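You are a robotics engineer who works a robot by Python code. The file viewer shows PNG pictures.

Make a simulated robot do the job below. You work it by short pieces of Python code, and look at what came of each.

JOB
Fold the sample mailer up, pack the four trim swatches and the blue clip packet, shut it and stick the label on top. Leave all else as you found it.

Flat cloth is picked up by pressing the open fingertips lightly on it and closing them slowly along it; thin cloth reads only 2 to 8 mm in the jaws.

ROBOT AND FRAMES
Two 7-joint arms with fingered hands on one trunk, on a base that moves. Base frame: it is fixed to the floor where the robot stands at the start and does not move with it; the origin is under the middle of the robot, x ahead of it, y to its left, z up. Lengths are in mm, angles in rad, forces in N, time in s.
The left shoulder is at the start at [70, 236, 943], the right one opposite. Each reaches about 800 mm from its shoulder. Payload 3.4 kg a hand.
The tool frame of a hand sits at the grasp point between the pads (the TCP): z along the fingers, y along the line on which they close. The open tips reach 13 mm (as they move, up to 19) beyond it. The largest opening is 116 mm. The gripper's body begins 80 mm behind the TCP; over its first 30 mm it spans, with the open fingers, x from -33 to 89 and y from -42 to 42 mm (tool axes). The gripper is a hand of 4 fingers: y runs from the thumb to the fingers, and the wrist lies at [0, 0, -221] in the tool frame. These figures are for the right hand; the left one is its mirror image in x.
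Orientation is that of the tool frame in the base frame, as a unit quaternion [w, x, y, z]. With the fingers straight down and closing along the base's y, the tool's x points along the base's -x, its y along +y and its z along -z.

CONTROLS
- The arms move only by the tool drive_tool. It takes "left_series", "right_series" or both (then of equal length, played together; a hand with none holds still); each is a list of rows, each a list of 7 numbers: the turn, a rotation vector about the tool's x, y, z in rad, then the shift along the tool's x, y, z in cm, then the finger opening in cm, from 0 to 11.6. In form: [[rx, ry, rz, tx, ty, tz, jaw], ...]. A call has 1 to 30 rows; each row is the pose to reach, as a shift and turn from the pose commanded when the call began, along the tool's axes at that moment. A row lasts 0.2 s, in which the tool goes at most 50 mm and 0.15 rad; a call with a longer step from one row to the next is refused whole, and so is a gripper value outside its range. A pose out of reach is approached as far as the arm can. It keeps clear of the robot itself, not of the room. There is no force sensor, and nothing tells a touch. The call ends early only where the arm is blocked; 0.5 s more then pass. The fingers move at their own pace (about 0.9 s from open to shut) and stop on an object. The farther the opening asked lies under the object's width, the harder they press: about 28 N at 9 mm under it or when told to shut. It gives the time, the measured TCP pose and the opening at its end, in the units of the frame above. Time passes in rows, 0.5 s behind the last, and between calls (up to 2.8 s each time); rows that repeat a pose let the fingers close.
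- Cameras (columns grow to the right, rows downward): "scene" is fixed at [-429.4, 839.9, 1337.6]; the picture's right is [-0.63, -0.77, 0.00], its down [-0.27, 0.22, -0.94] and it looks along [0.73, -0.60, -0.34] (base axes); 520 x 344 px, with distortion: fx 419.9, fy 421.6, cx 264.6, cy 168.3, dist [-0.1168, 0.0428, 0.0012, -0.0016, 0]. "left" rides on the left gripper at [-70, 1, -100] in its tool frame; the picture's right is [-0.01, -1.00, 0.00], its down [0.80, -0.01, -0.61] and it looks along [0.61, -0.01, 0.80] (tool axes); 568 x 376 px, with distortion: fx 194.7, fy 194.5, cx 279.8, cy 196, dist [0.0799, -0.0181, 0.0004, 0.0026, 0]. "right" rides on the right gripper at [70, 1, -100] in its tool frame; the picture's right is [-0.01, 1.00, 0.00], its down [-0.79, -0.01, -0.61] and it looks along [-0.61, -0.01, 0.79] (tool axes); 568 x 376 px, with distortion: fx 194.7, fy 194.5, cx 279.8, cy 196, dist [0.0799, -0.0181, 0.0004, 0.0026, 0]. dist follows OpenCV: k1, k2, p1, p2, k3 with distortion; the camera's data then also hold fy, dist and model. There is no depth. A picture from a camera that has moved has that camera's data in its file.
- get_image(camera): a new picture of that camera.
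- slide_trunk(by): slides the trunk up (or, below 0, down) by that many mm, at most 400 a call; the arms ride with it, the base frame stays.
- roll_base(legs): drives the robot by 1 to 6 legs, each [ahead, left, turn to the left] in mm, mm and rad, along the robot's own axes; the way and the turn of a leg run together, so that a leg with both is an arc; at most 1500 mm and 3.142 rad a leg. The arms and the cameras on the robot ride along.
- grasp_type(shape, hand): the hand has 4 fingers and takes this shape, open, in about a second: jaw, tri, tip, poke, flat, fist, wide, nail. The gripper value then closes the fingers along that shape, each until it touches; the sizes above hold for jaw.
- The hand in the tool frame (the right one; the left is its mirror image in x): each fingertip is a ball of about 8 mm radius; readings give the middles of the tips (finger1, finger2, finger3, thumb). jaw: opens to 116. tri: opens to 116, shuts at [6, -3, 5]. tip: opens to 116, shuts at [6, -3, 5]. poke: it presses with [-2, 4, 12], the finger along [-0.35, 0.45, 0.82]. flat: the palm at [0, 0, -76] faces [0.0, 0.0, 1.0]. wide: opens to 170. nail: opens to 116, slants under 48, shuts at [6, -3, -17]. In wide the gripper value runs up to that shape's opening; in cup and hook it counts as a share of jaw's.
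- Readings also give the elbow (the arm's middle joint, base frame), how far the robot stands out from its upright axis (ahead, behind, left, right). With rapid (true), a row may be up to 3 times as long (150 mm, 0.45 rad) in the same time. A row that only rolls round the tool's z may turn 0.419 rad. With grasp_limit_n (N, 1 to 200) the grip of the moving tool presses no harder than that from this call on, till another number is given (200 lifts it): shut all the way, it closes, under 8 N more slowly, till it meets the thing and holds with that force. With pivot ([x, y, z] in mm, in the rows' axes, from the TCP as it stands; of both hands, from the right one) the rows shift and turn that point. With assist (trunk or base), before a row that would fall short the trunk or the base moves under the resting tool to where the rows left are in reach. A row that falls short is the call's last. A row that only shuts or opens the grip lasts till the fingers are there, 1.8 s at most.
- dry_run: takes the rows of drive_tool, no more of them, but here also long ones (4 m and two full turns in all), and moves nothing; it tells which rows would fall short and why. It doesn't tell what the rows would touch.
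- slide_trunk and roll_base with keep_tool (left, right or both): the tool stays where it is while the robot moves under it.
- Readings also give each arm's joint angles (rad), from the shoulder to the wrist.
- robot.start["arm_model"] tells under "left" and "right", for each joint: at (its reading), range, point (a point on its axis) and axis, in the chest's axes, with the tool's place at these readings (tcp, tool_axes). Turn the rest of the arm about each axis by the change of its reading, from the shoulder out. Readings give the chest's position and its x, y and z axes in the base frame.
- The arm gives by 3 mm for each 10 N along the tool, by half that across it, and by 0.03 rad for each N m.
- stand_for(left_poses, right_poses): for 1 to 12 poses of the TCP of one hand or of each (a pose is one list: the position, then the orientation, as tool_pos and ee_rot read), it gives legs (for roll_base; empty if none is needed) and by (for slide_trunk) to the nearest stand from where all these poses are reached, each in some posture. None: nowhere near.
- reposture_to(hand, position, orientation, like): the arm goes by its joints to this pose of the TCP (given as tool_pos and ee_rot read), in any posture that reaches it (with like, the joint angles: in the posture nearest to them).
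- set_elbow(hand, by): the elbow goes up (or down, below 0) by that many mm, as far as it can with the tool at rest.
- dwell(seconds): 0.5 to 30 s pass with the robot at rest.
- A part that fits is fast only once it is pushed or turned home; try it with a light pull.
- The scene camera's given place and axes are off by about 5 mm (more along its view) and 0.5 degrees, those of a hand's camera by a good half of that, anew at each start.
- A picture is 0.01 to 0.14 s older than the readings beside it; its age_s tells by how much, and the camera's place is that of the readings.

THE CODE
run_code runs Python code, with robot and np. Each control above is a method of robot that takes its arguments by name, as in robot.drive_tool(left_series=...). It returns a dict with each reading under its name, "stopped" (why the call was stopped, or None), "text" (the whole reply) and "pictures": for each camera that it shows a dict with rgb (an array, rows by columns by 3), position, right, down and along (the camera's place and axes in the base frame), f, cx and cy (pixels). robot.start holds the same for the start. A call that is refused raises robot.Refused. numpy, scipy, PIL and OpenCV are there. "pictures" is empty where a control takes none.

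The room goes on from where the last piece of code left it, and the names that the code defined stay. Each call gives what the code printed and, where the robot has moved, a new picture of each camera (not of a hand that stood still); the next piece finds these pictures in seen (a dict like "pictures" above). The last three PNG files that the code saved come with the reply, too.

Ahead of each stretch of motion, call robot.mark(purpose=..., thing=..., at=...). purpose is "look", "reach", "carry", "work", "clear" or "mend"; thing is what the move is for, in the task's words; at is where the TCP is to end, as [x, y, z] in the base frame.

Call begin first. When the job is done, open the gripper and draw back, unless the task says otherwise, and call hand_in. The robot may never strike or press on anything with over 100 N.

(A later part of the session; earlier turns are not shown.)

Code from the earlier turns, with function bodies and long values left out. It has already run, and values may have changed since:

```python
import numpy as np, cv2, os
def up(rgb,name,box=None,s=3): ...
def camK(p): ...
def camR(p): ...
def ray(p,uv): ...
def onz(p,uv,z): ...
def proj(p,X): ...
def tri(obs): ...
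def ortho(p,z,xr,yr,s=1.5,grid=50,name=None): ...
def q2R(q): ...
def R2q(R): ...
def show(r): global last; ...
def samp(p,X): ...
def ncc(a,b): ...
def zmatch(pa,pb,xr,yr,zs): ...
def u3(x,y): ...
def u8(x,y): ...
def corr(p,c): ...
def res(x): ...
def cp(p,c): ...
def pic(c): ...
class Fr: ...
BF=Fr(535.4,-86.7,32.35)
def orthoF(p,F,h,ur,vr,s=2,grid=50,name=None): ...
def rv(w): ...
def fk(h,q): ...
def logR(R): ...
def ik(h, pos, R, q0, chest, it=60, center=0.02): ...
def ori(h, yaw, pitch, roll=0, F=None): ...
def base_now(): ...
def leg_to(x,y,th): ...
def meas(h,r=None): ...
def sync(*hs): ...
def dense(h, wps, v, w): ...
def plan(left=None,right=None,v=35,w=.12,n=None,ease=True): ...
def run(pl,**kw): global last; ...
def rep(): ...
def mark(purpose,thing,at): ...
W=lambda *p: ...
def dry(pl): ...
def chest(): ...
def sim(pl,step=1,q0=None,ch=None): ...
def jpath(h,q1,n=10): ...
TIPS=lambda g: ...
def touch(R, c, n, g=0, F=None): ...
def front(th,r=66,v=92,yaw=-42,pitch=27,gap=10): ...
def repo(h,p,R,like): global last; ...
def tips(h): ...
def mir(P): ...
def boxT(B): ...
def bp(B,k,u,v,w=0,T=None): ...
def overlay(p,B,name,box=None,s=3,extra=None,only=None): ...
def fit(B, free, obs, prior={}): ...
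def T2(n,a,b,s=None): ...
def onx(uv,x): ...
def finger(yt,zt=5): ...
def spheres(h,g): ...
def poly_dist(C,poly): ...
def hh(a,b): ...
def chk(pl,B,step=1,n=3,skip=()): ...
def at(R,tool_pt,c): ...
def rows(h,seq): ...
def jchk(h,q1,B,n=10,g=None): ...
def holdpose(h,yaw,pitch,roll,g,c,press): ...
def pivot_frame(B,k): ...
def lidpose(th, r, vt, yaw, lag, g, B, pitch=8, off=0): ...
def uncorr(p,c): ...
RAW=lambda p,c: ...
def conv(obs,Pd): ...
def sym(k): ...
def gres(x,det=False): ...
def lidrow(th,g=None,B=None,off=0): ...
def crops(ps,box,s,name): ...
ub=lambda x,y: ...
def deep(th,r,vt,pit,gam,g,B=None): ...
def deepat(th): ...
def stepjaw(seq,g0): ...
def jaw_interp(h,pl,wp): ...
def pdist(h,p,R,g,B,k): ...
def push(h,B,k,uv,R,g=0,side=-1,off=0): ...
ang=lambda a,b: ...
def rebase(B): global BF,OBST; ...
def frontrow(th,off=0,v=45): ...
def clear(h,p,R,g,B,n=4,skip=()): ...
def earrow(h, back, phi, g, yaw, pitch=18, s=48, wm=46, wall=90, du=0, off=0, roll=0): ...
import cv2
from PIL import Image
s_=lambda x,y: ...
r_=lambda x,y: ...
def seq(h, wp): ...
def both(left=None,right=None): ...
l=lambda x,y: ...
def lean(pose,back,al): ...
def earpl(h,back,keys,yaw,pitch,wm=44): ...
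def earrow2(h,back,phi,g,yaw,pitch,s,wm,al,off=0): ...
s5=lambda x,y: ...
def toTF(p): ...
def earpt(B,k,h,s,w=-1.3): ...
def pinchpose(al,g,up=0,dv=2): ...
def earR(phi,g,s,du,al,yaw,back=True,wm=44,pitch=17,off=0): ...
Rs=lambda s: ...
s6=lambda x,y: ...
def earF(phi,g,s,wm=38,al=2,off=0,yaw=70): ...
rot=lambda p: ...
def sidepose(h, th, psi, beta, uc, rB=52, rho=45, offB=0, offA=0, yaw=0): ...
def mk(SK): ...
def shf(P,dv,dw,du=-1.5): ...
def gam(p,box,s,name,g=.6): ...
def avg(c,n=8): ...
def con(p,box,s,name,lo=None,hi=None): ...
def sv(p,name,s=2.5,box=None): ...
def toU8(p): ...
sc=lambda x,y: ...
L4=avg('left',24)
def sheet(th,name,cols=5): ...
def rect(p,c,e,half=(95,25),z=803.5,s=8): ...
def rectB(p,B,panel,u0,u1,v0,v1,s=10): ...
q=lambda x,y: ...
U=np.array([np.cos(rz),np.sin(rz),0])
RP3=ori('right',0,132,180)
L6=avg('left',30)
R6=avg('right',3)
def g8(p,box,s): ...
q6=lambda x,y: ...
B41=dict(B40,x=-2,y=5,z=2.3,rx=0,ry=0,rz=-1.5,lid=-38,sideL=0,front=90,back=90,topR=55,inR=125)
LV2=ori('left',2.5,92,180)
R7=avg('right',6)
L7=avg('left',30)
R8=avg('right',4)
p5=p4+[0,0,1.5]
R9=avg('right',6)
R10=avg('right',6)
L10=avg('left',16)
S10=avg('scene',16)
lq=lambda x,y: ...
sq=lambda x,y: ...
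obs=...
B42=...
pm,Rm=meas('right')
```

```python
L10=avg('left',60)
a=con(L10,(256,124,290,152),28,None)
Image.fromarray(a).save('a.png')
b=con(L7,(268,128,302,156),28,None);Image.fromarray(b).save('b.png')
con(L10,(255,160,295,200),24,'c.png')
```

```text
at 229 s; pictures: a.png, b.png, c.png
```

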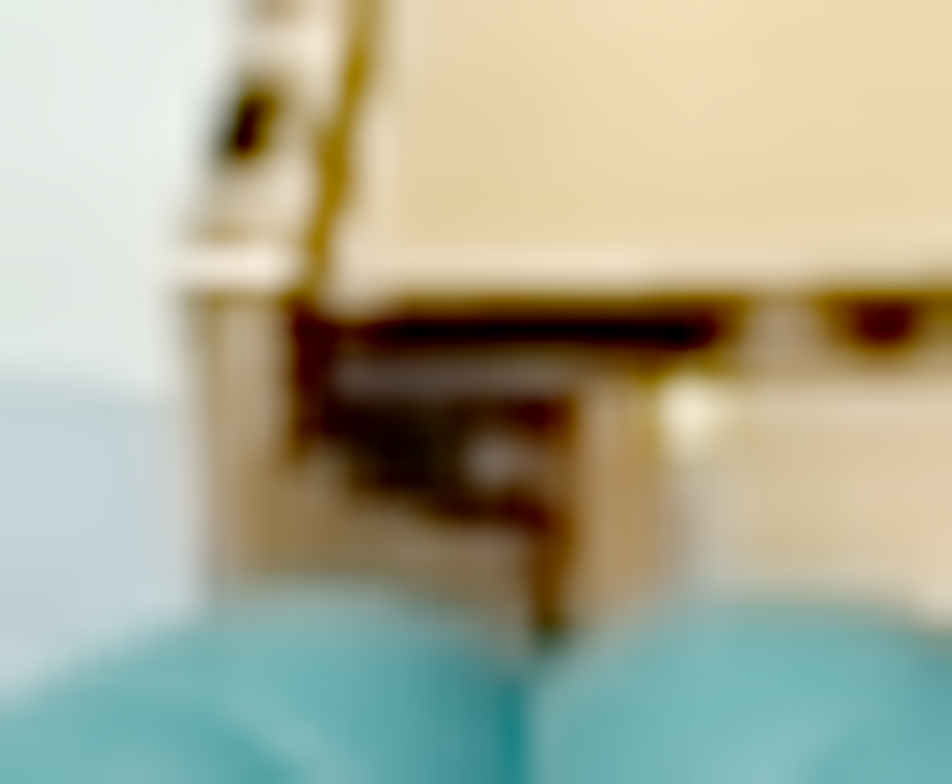

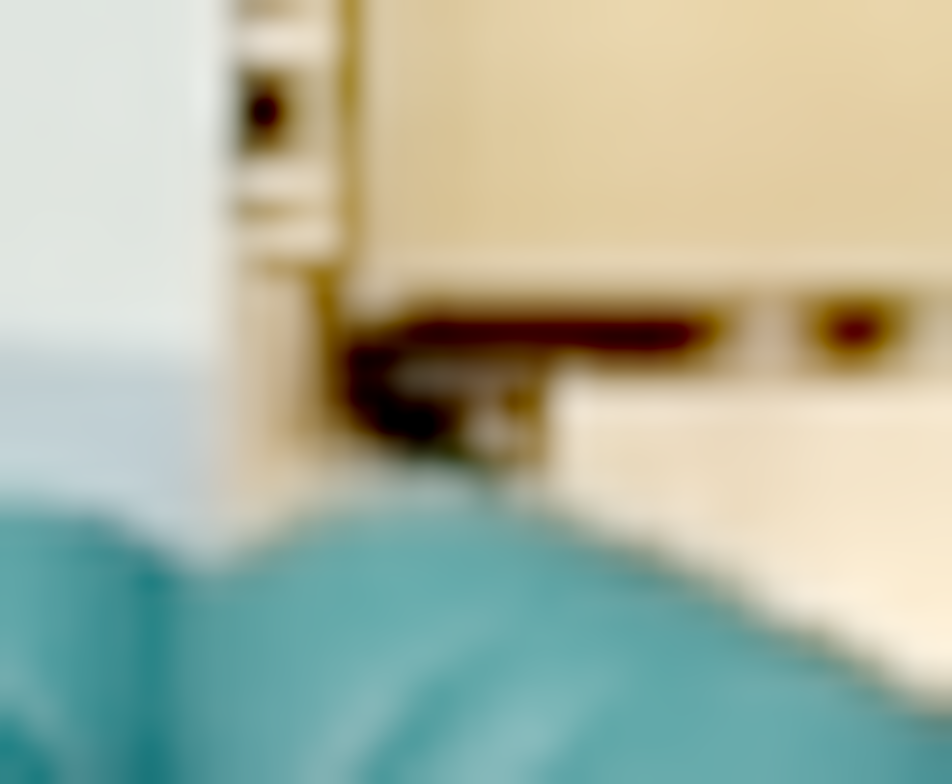

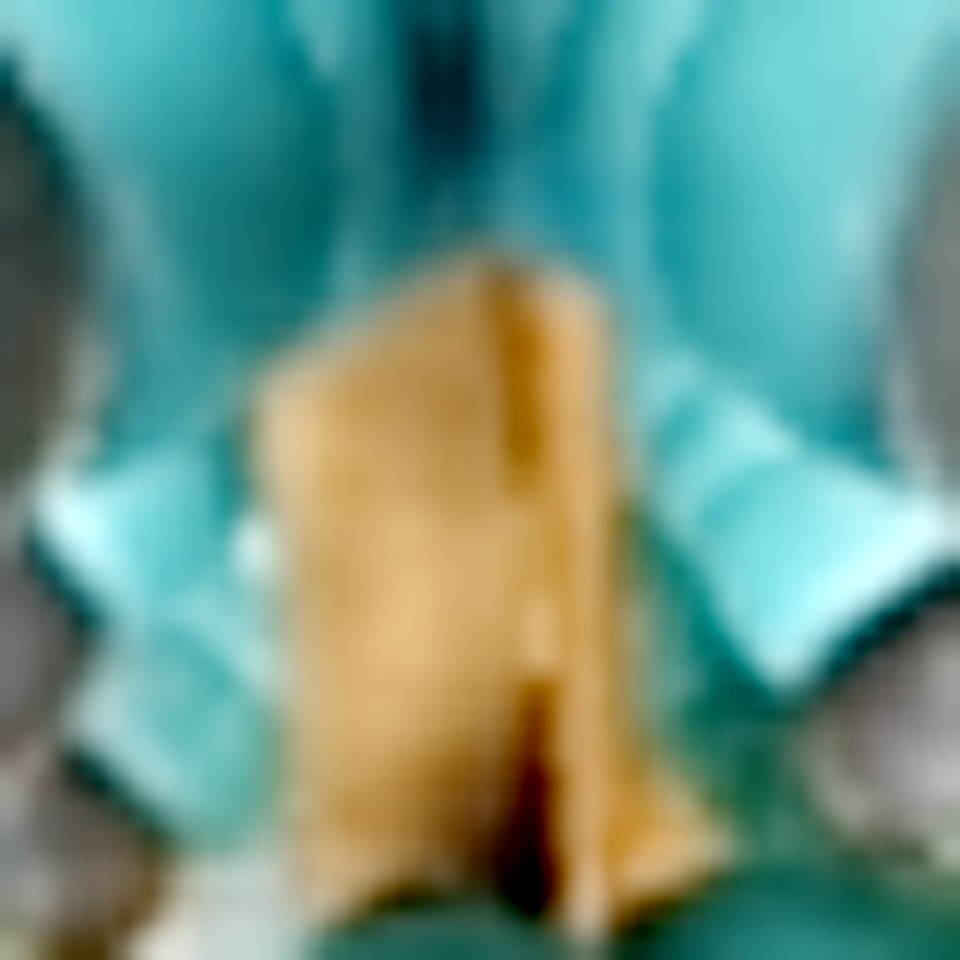

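```python
p6=p5+[0,0,-0.5]
mark('work','right inner wall of the mailer: press it out against the ears while the top is pressed',p6)
r=run(both(right=[(p6,RP3,0,1),(p6,RP3,0,4)]),grasp_limit_n=200)
print(tips('left'),tips('right'));print([l for l in r['text'].split('\n') if 'click' in l.lower() or 'sound' in l.lower() or 'hear' in l.lower()])
L11=avg('left',30);R11=avg('right',6);sv(R11,'r.png');con(L11,(256,124,290,152),28,'a.png')
Image.fromarray(np.concatenate([con(x,(265,90,345,320),4,None) for x in (R7,R10,R11)],1)).save('b.png')
```

```text
t 230.5
left F [ -45.1 -120.8   97.2] err [-1.1 -4.5 14.2] rot [-0.019 -0.011 -0.009] gap 0.0 q [ 1.38 -0.14 -1.42  1.35  1.37 -1.68 -0.04] elb [-89. 183. 286.]
right F [  -5.5 -125.7   24.1] err [ 2.6 -1.7  3.5] rot [ 0.014 -0.017  0.002] gap 8.1 q [ 1.3   0.34 -1.57  1.01  1.85 -1.92 -0.88] elb [-110. -284.  260.]
[[ -64.2 -126.4   94. ]
 [ -26.  -120.2   96. ]
 [ -26.9 -112.3   91.3]
 [ -64.3 -117.2   93.5]] [[ -21.8 -111.8   34.5]
 [   7.9 -109.5   10.1]
 [   7.5 -128.     9.9]
 [ -21.1 -130.8   33.3]]
[]
at 231 s; pictures: scene, r.png, a.png, b.png
```

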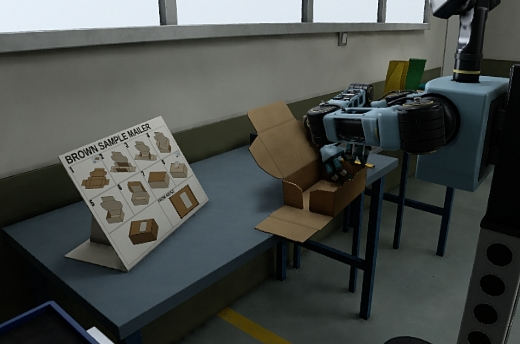

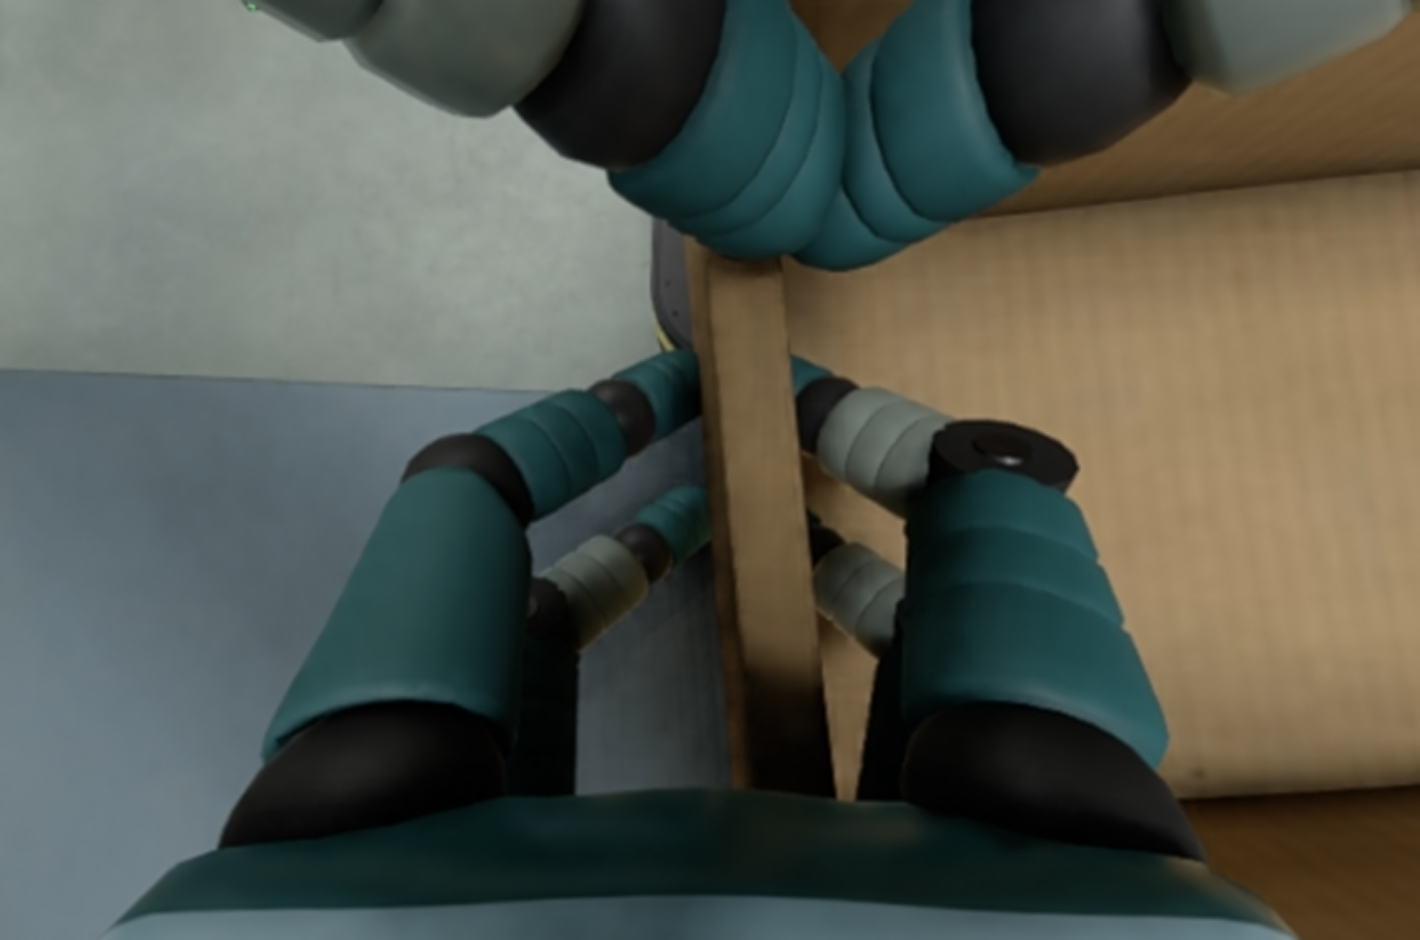

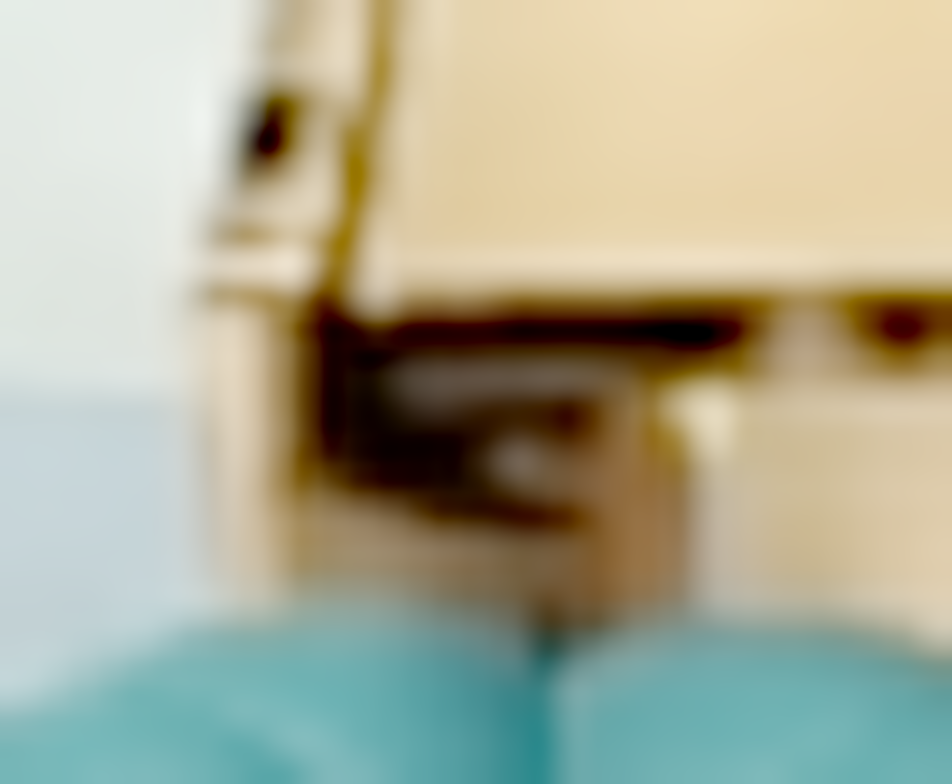

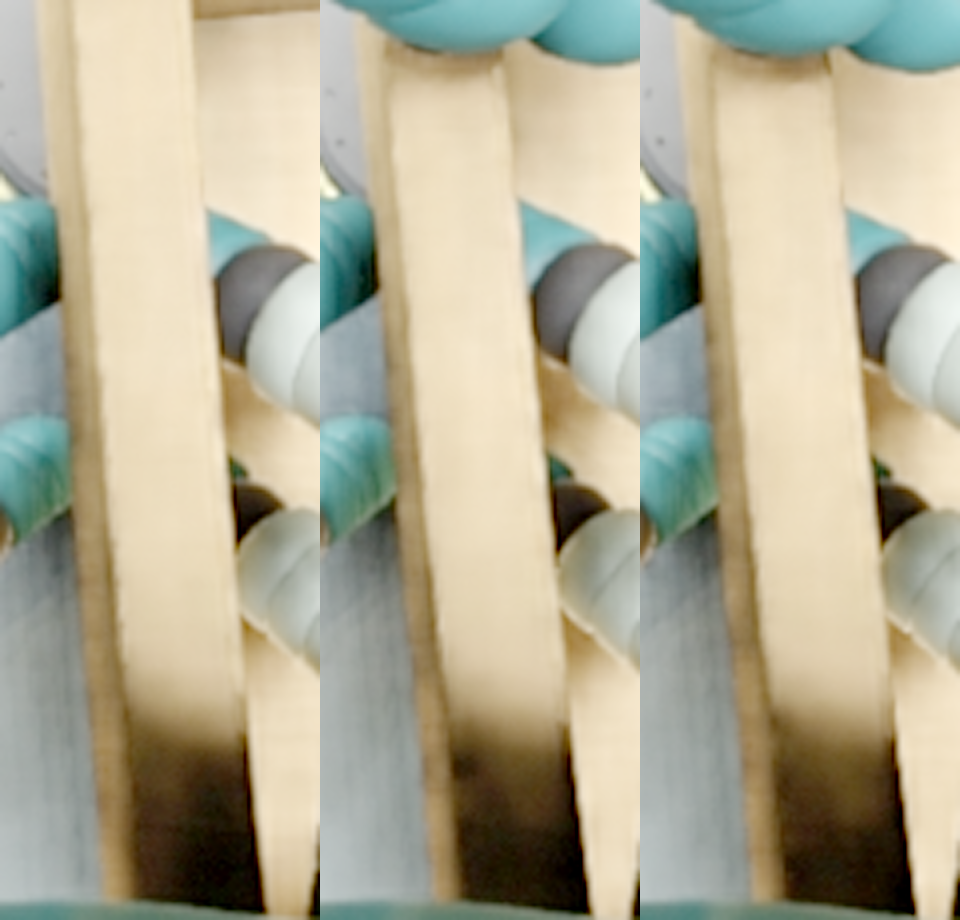

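```python
mark('work','right inner wall of the mailer: check whether the tabs hold',p6)
p7=p6+[0,0,3]
r=run(both(right=[(p6,RP3,22,1),(p7,RP3,22,3)]))
print(tips('left'),tips('right'));print([l for l in r['text'].split('\n') if 'click' in l.lower() or 'sound' in l.lower() or 'hear' in l.lower()])
L12=avg('left',30);R12=avg('right',6);sv(R12,'r.png');con(L12,(256,124,290,152),28,'a.png');con(L12,(245,100,325,280),6,'b.png')
```

```text
t 232.6
left F [ -45.6 -119.1   97.6] err [-1.6 -2.8 14.6] rot [-0.014 -0.007 -0.009] gap 0.0 q [ 1.38 -0.14 -1.42  1.35  1.37 -1.68 -0.04] elb [-93. 182. 288.]
right F [  -8.2 -126.2   27. ] err [-0.2 -2.2  3.4] rot [ 0.006 -0.003  0.005] gap 27.8 q [ 1.3   0.33 -1.57  1.    1.85 -1.94 -0.88] elb [-112. -283.  259.]
[[ -64.7 -124.7   94.4]
 [ -26.6 -118.5   96.4]
 [ -27.5 -110.6   91.7]
 [ -64.9 -115.5   94. ]] [[ -25.7 -107.6   36.3]
 [   1.6  -90.9   10.2]
 [   2.7 -144.7   10.9]
 [ -23.8 -145.2   35.8]]
[]
at 233 s; pictures: scene, right, r.png, a.png, b.png
```

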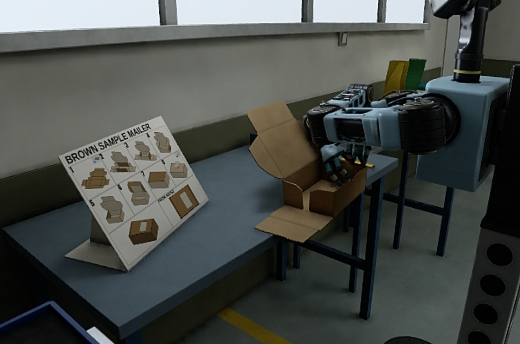

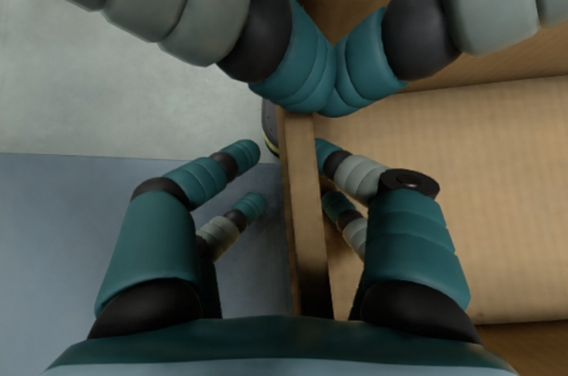

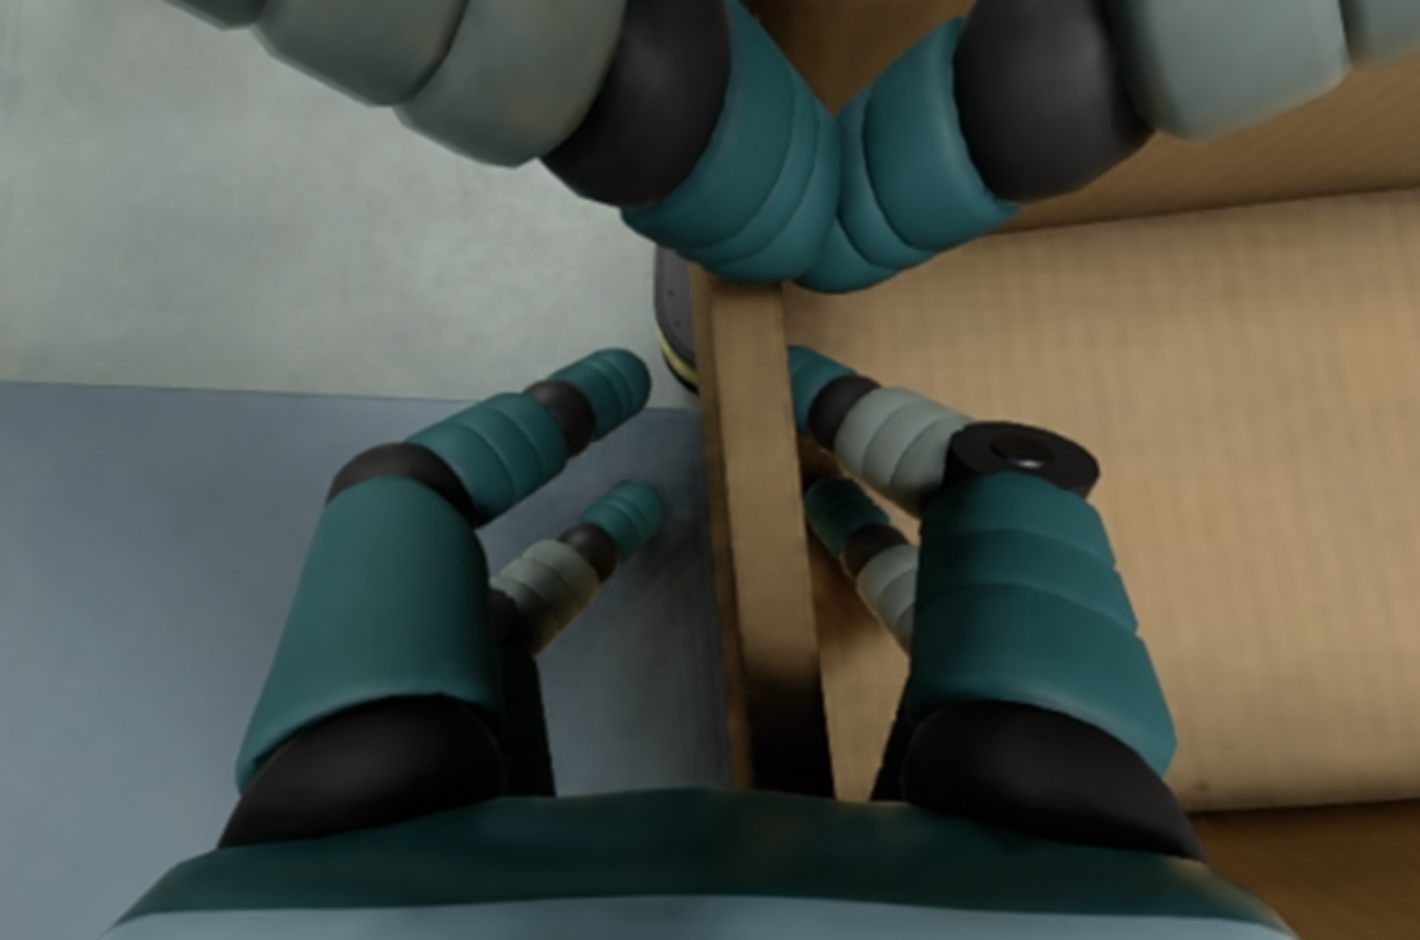

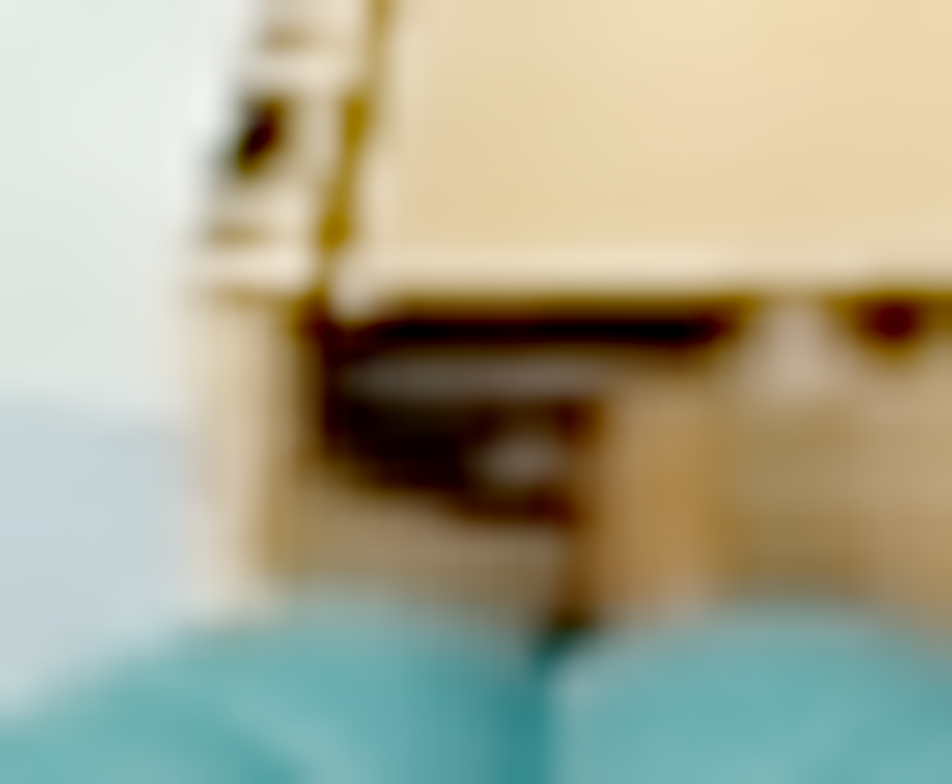

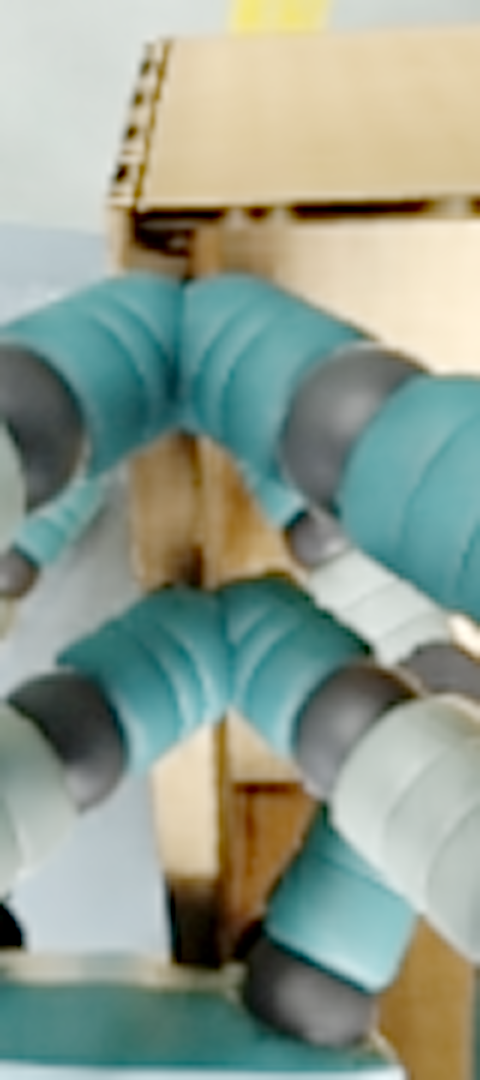

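```python
def lin(p,box,s,g=1.8): 
    a=cv2.resize(np.ascontiguousarray(p['rgb'][box[1]:box[3],box[0]:box[2]]).astype(np.float32),None,fx=s,fy=s,interpolation=cv2.INTER_CUBIC);return np.clip(a*g,0,255).astype(np.uint8)
Image.fromarray(np.concatenate([lin(x,(255,125,315,265),8,2.0) for x in (L10,L11,L12)],1)).save('a.png')
S12=avg('scene',20)
Image.fromarray(np.concatenate([con(x,(315,150,370,195),14,None) for x in (S10,S12)],1)).save('b.png')
```

```text
at 233 s; pictures: a.png, b.png
```

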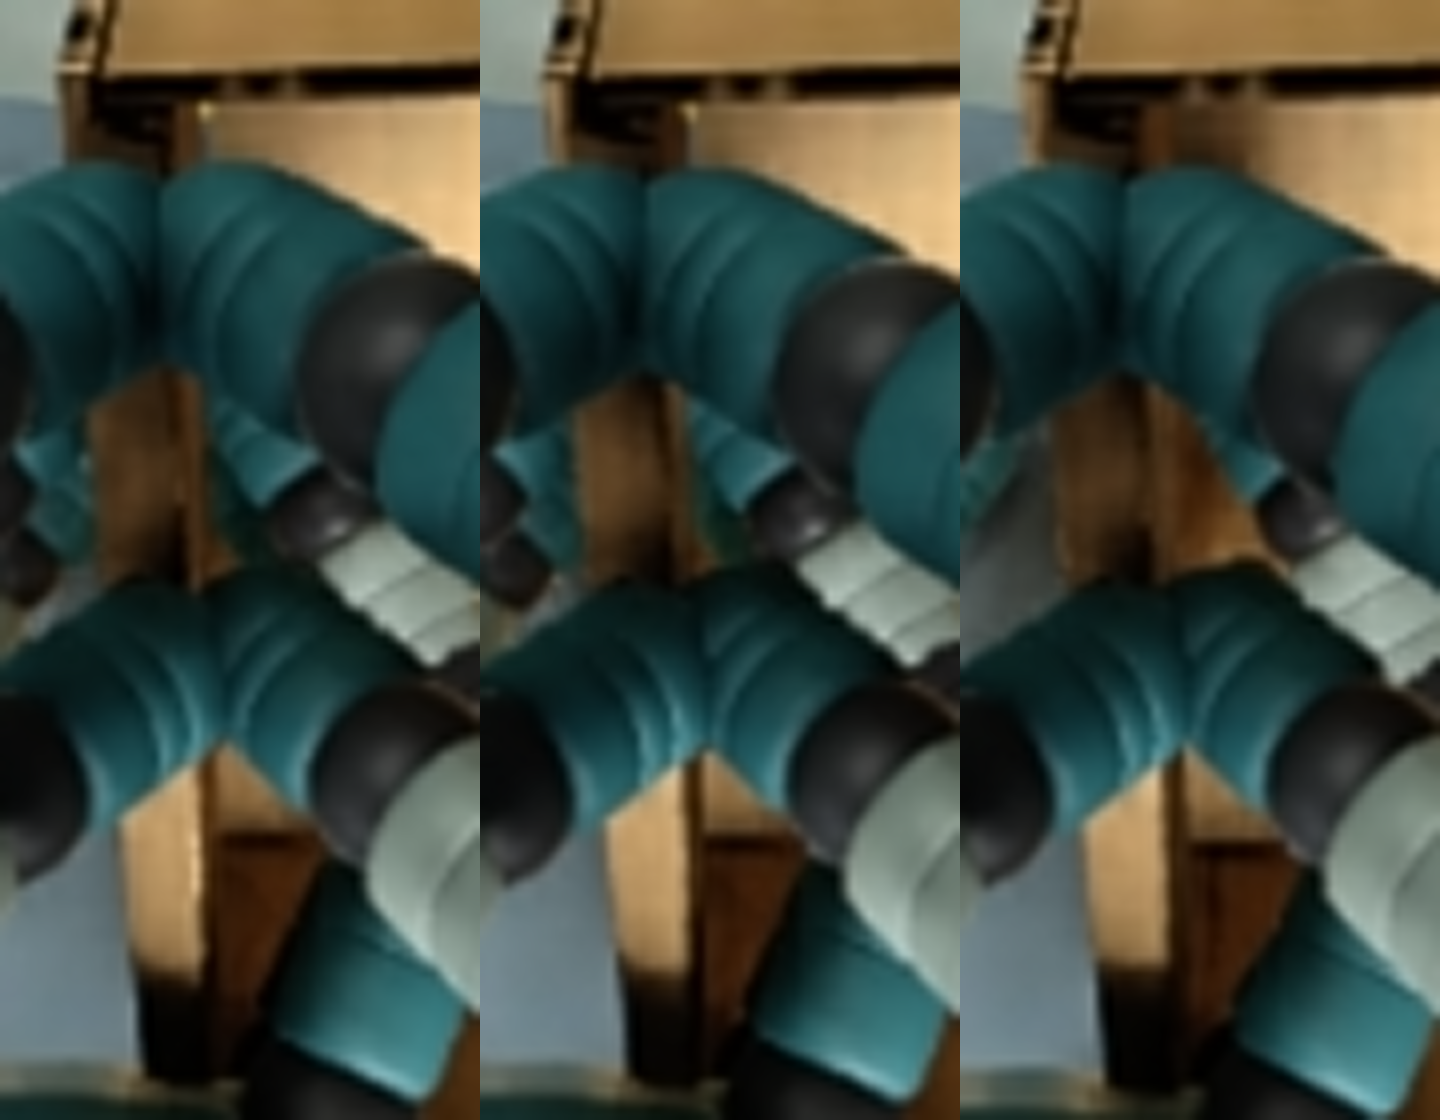

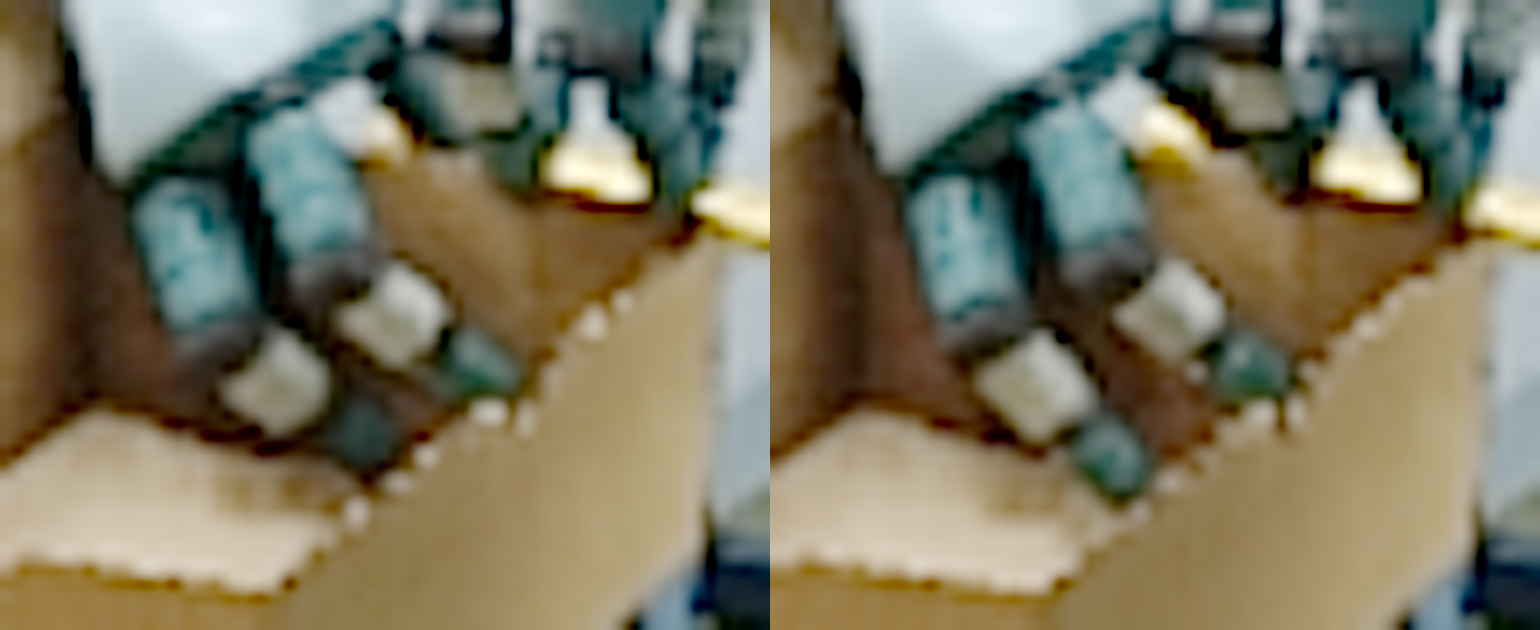

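```python
pI=W(-46,-112,110)
mark('clear','right wall of the mailer: lift off to check that the tabs hold',pI)
r=run(both(left=[(W(-44,-116.3,100),LV2,0,2),(pI,LV2,0,2)]))
print(tips('left'),tips('right'))
L13=avg('left',20);R13=avg('right',6);sv(R13,'r.png')
Image.fromarray(lin(L13,(235,100,335,280),6,2.0)).save('a.png')
S13=avg('scene',20)
Image.fromarray(np.concatenate([con(x,(315,150,370,195),14,None) for x in (S12,S13)],1)).save('b.png')
```

```text
t 234.9
left F [ -46.7 -113.3  111.6] err [-0.7 -1.3  1.6] rot [-0.004 -0.002 -0.001] gap 0.0 q [ 1.4  -0.12 -1.39  1.38  1.39 -1.73 -0.01] elb [-91. 187. 288.]
right F [  -7.  -123.7   25.7] err [1.1 0.3 2.1] rot [ 0.016 -0.002 -0.001] gap 26.3 q [ 1.3   0.34 -1.57  1.02  1.86 -1.93 -0.87] elb [-114. -284.  260.]
[[ -65.8 -119.   108.4]
 [ -28.  -113.1  108.5]
 [ -28.7 -104.6  105.7]
 [ -66.2 -109.7  109.6]] [[ -24.9 -103.7   35.7]
 [   4.1  -92.5    9.9]
 [   3.9 -142.1    9.3]
 [ -22.6 -142.7   34.3]]
at 235 s; pictures: scene, left, r.png, a.png, b.png
```

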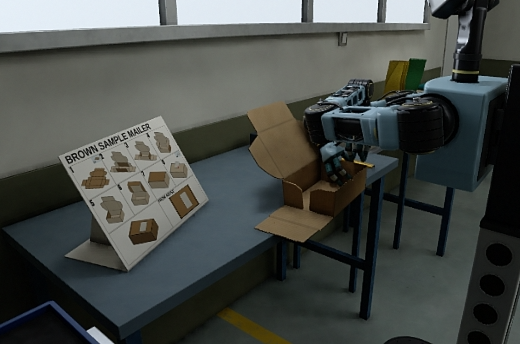

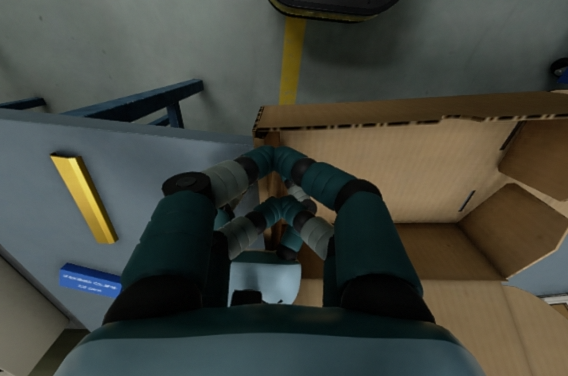

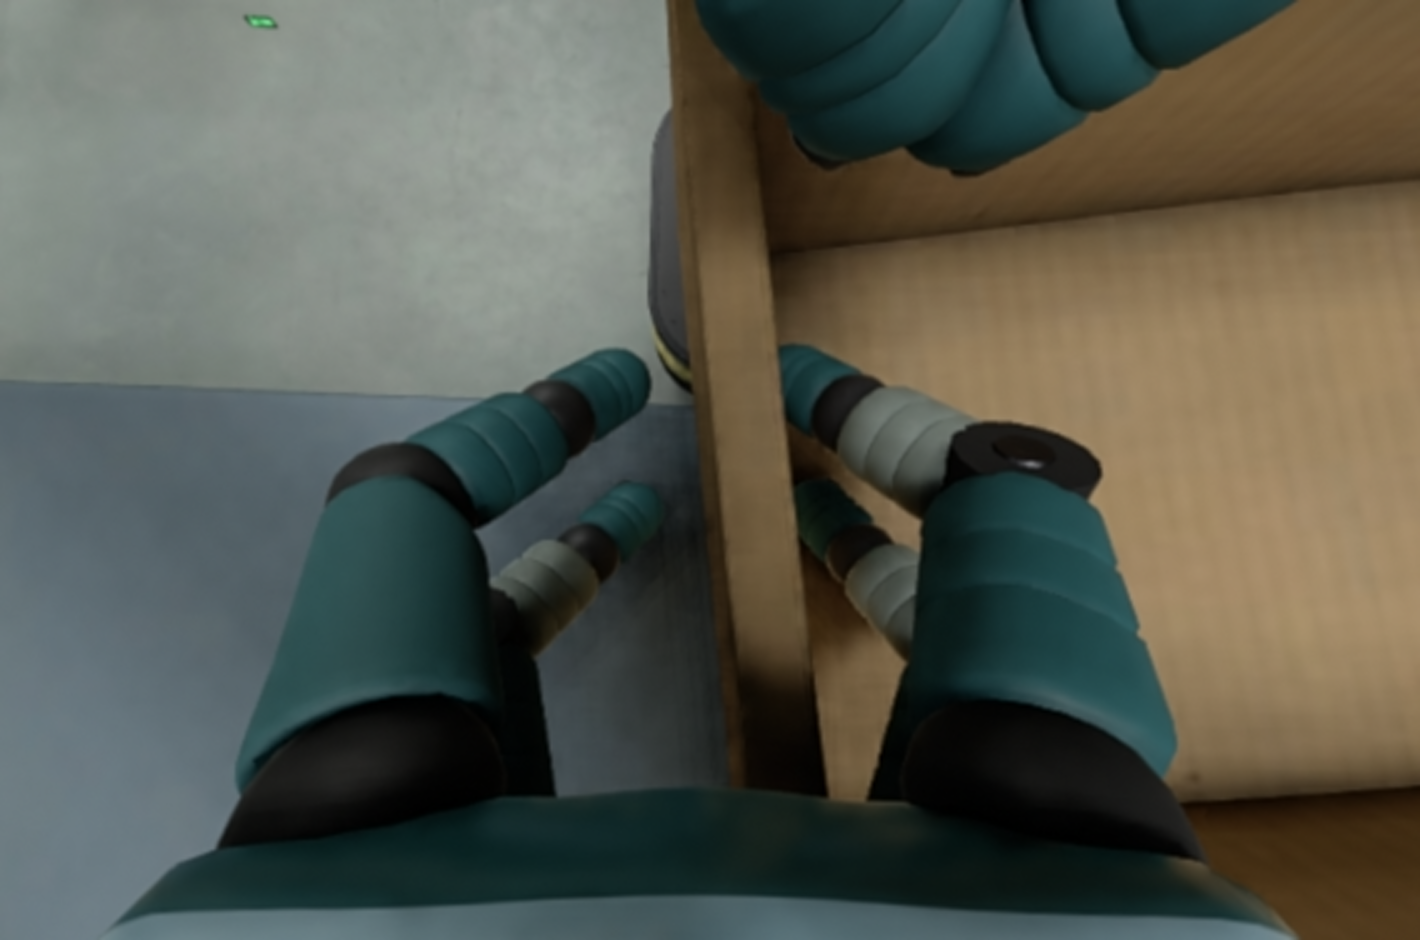

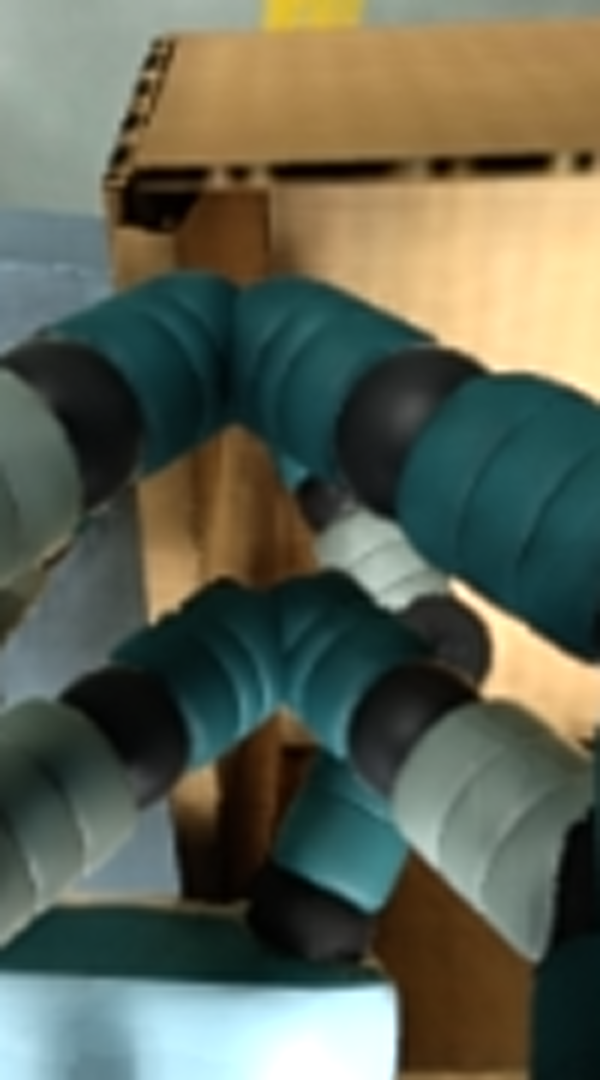

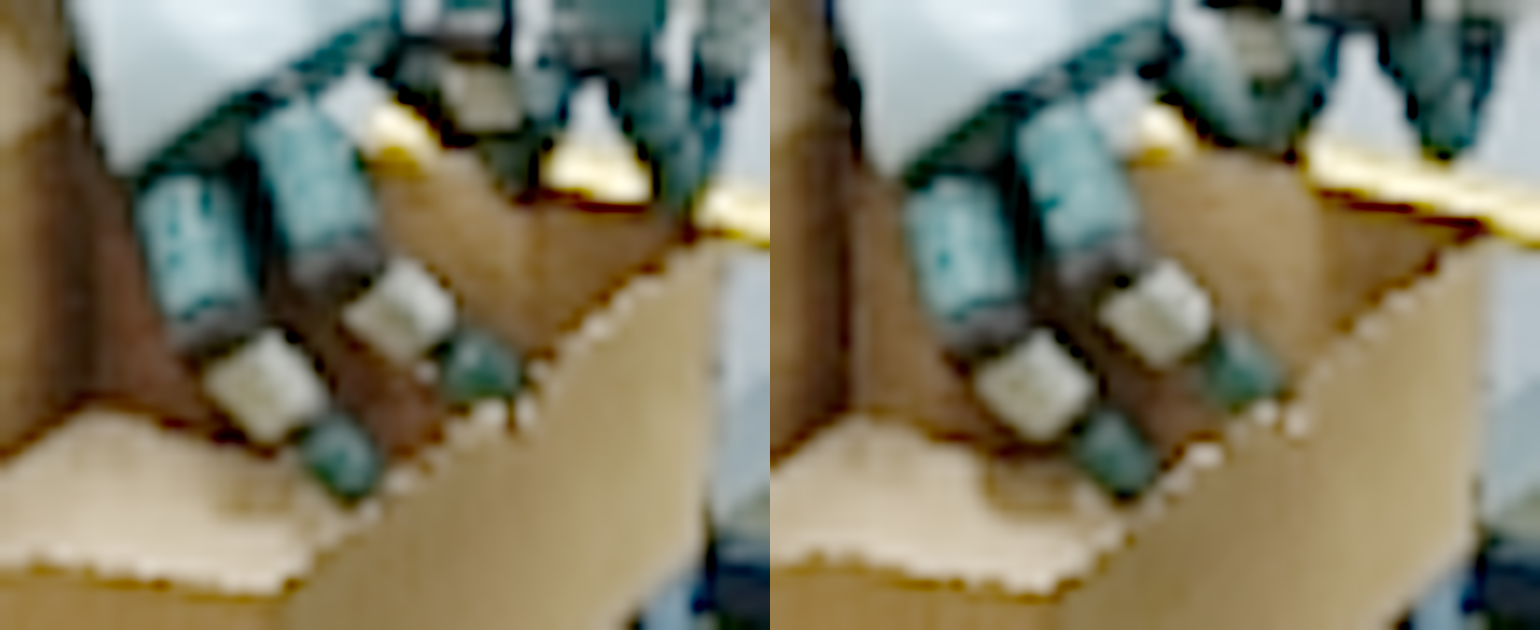

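```python
for nm,P_,pts in [('R13',R13,[(757,110),(772,280),(790,480),(815,700)]),('R10',R10,[(780,280),(803,500),(820,700)]),('R7',R7,[(778,150),(790,330),(812,600)])]:
    print(nm,[BF.l(onz(P_,r_(*q_),802+88)).round(1) for q_ in pts])
# profile across tab in the clamped pictures
def prof(P_,c,name):
    a=P_['rgb'].mean(2).astype(np.float32);X0=BF.l(onz(P_,c,803.5));out=[]
    hs=np.arange(-4,6.1,.25)
    for h in hs:
        uv=proj(P_,BF.w(np.array([X0+du*U+[0,0,h] for du in np.linspace(-16,-7,20)]))).astype(np.float32)
        out.append(cv2.remap(a,uv[None,:,0],uv[None,:,1],cv2.INTER_CUBIC).mean())
    print(name,' '.join('%.2f:%d'%(h,o) for h,o in zip(hs,out)))
prof(L4,q(314,412),'L4');prof(L6,q6(402,486),'L6')
```

```text
R13 [array([ -43.9, -118.1,   88. ]), array([ -23.9, -116.5,   88. ]), array([  -0.2, -114.8,   88. ]), array([  24.4, -112.8,   88. ])]
R10 [array([ -21. , -117.6,   88. ]), array([   3.7, -115.4,   88. ]), array([  25.1, -114.2,   88. ])]
R7 [array([ -36.2, -118.5,   88. ]), array([ -15.7, -117.5,   88. ]), array([  15.2, -115.9,   88. ])]
L4 -4.00:33 -3.75:32 -3.50:31 -3.25:30 -3.00:29 -2.75:28 -2.50:27 -2.25:25 -2.00:24 -1.75:23 -1.50:22 -1.25:22 -1.00:21 -0.75:21 -0.50:20 -0.25:18 0.00:14 0.25:9 0.50:5 0.75:3 1.00:2 1.25:2 1.50:3 1.75:3 2.00:3 2.25:2 2.50:2 2.75:1 3.00:2 3.25:3 3.50:4 3.75:6 4.00:6 4.25:7 4.50:7 4.75:7 5.00:7 5.25:7 5.50:7 5.75:7 6.00:7
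L6 -4.00:21 -3.75:20 -3.50:19 -3.25:18 -3.00:17 -2.75:16 -2.50:16 -2.25:15 -2.00:14 -1.75:13 -1.50:13 -1.25:12 -1.00:12 -0.75:12 -0.50:11 -0.25:9 0.00:7 0.25:4 0.50:3 0.75:2 1.00:2 1.25:2 1.50:2 1.75:2 2.00:2 2.25:1 2.50:1 2.75:1 3.00:2 3.25:3 3.50:4 3.75:4 4.00:5 4.25:5 4.50:5 4.75:5 5.00:6 5.25:6 5.50:6 5.75:6 6.00:7
at 235 s; pictures: none, as the robot has not moved
```

```python
LV3=ori('left',-1.5,92,180)
pJ=W(-44,-115.4,104);pK=W(-44,-115.4,90)
mark('work','right inner wall of the mailer: press its top down so the tabs drop in',pK)
r=run(both(left=[(pJ,LV3,0,2),(pK,LV3,0,3)]))
print(tips('left'));h0=BF.l(meas('left')[0])[2]
La=avg('left',6)
p8=p7+[0,0,5]+BF.R@[0,1,0]
mark('work','right inner wall of the mailer: press it out so the tabs slide into their slots',p8)
r=run(both(right=[(p8,RP3,22,2)]+[(p8,RP3,g,1) for g in (18.5,15,11.5,8,8)]))
print(tips('left'),tips('right'),'left sank',h0-BF.l(meas('left')[0])[2]);print([l for l in r['text'].split('\n') if 'click' in l.lower() or 'sound' in l.lower() or 'hear' in l.lower()])
L14=avg('left',20);R14=avg('right',6);sv(R14,'r.png')
Image.fromarray(np.concatenate([lin(x,(255,125,315,265),8,2.0) for x in (L12,La,L14)],1)).save('a.png')
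```

```text
t 236.6
left F [ -45.6 -115.    92.9] err [-1.6  0.4  2.9] rot [-0.005 -0.    -0.002] gap 0.0 q [ 1.37 -0.14 -1.42  1.35  1.37 -1.7  -0.1 ] elb [-89. 184. 284.]
right F [  -7.1 -123.4   25.5] err [0.9 0.6 1.9] rot [ 0.012 -0.002 -0.001] gap 25.7 q [ 1.3   0.34 -1.57  1.02  1.86 -1.93 -0.88] elb [-113. -285.  258.]
[[ -65.  -119.4   89.8]
 [ -26.8 -115.4   90.1]
 [ -27.  -107.6   86.9]
 [ -64.7 -110.1   90.9]]
t 239.0
left F [ -44.1 -116.2   91.1] err [-0.1 -0.8  1.1] rot [-0.003 -0.    -0.002] gap 0.0 q [ 1.37 -0.13 -1.42  1.35  1.37 -1.7  -0.1 ] elb [-91. 184. 285.]
right F [  -7.4 -125.2   27.3] err [ 0.6 -2.2 -1.3] rot [-0.002  0.001  0.006] gap 18.5 q [ 1.3   0.34 -1.57  1.03  1.86 -1.94 -0.86] elb [-110. -288.  261.]
[[ -63.6 -120.6   88. ]
 [ -25.3 -116.5   88.4]
 [ -24.9 -107.1   85.2]
 [ -63.3 -111.3   89.2]] [[ -22.5 -117.7   39.5]
 [   6.6 -112.5   14.6]
 [   5.3 -131.3   14.2]
 [ -22.5 -137.2   37.5]] left sank 1.7999999999999545
[]
at 239 s; pictures: scene, right, left, r.png, a.png
```

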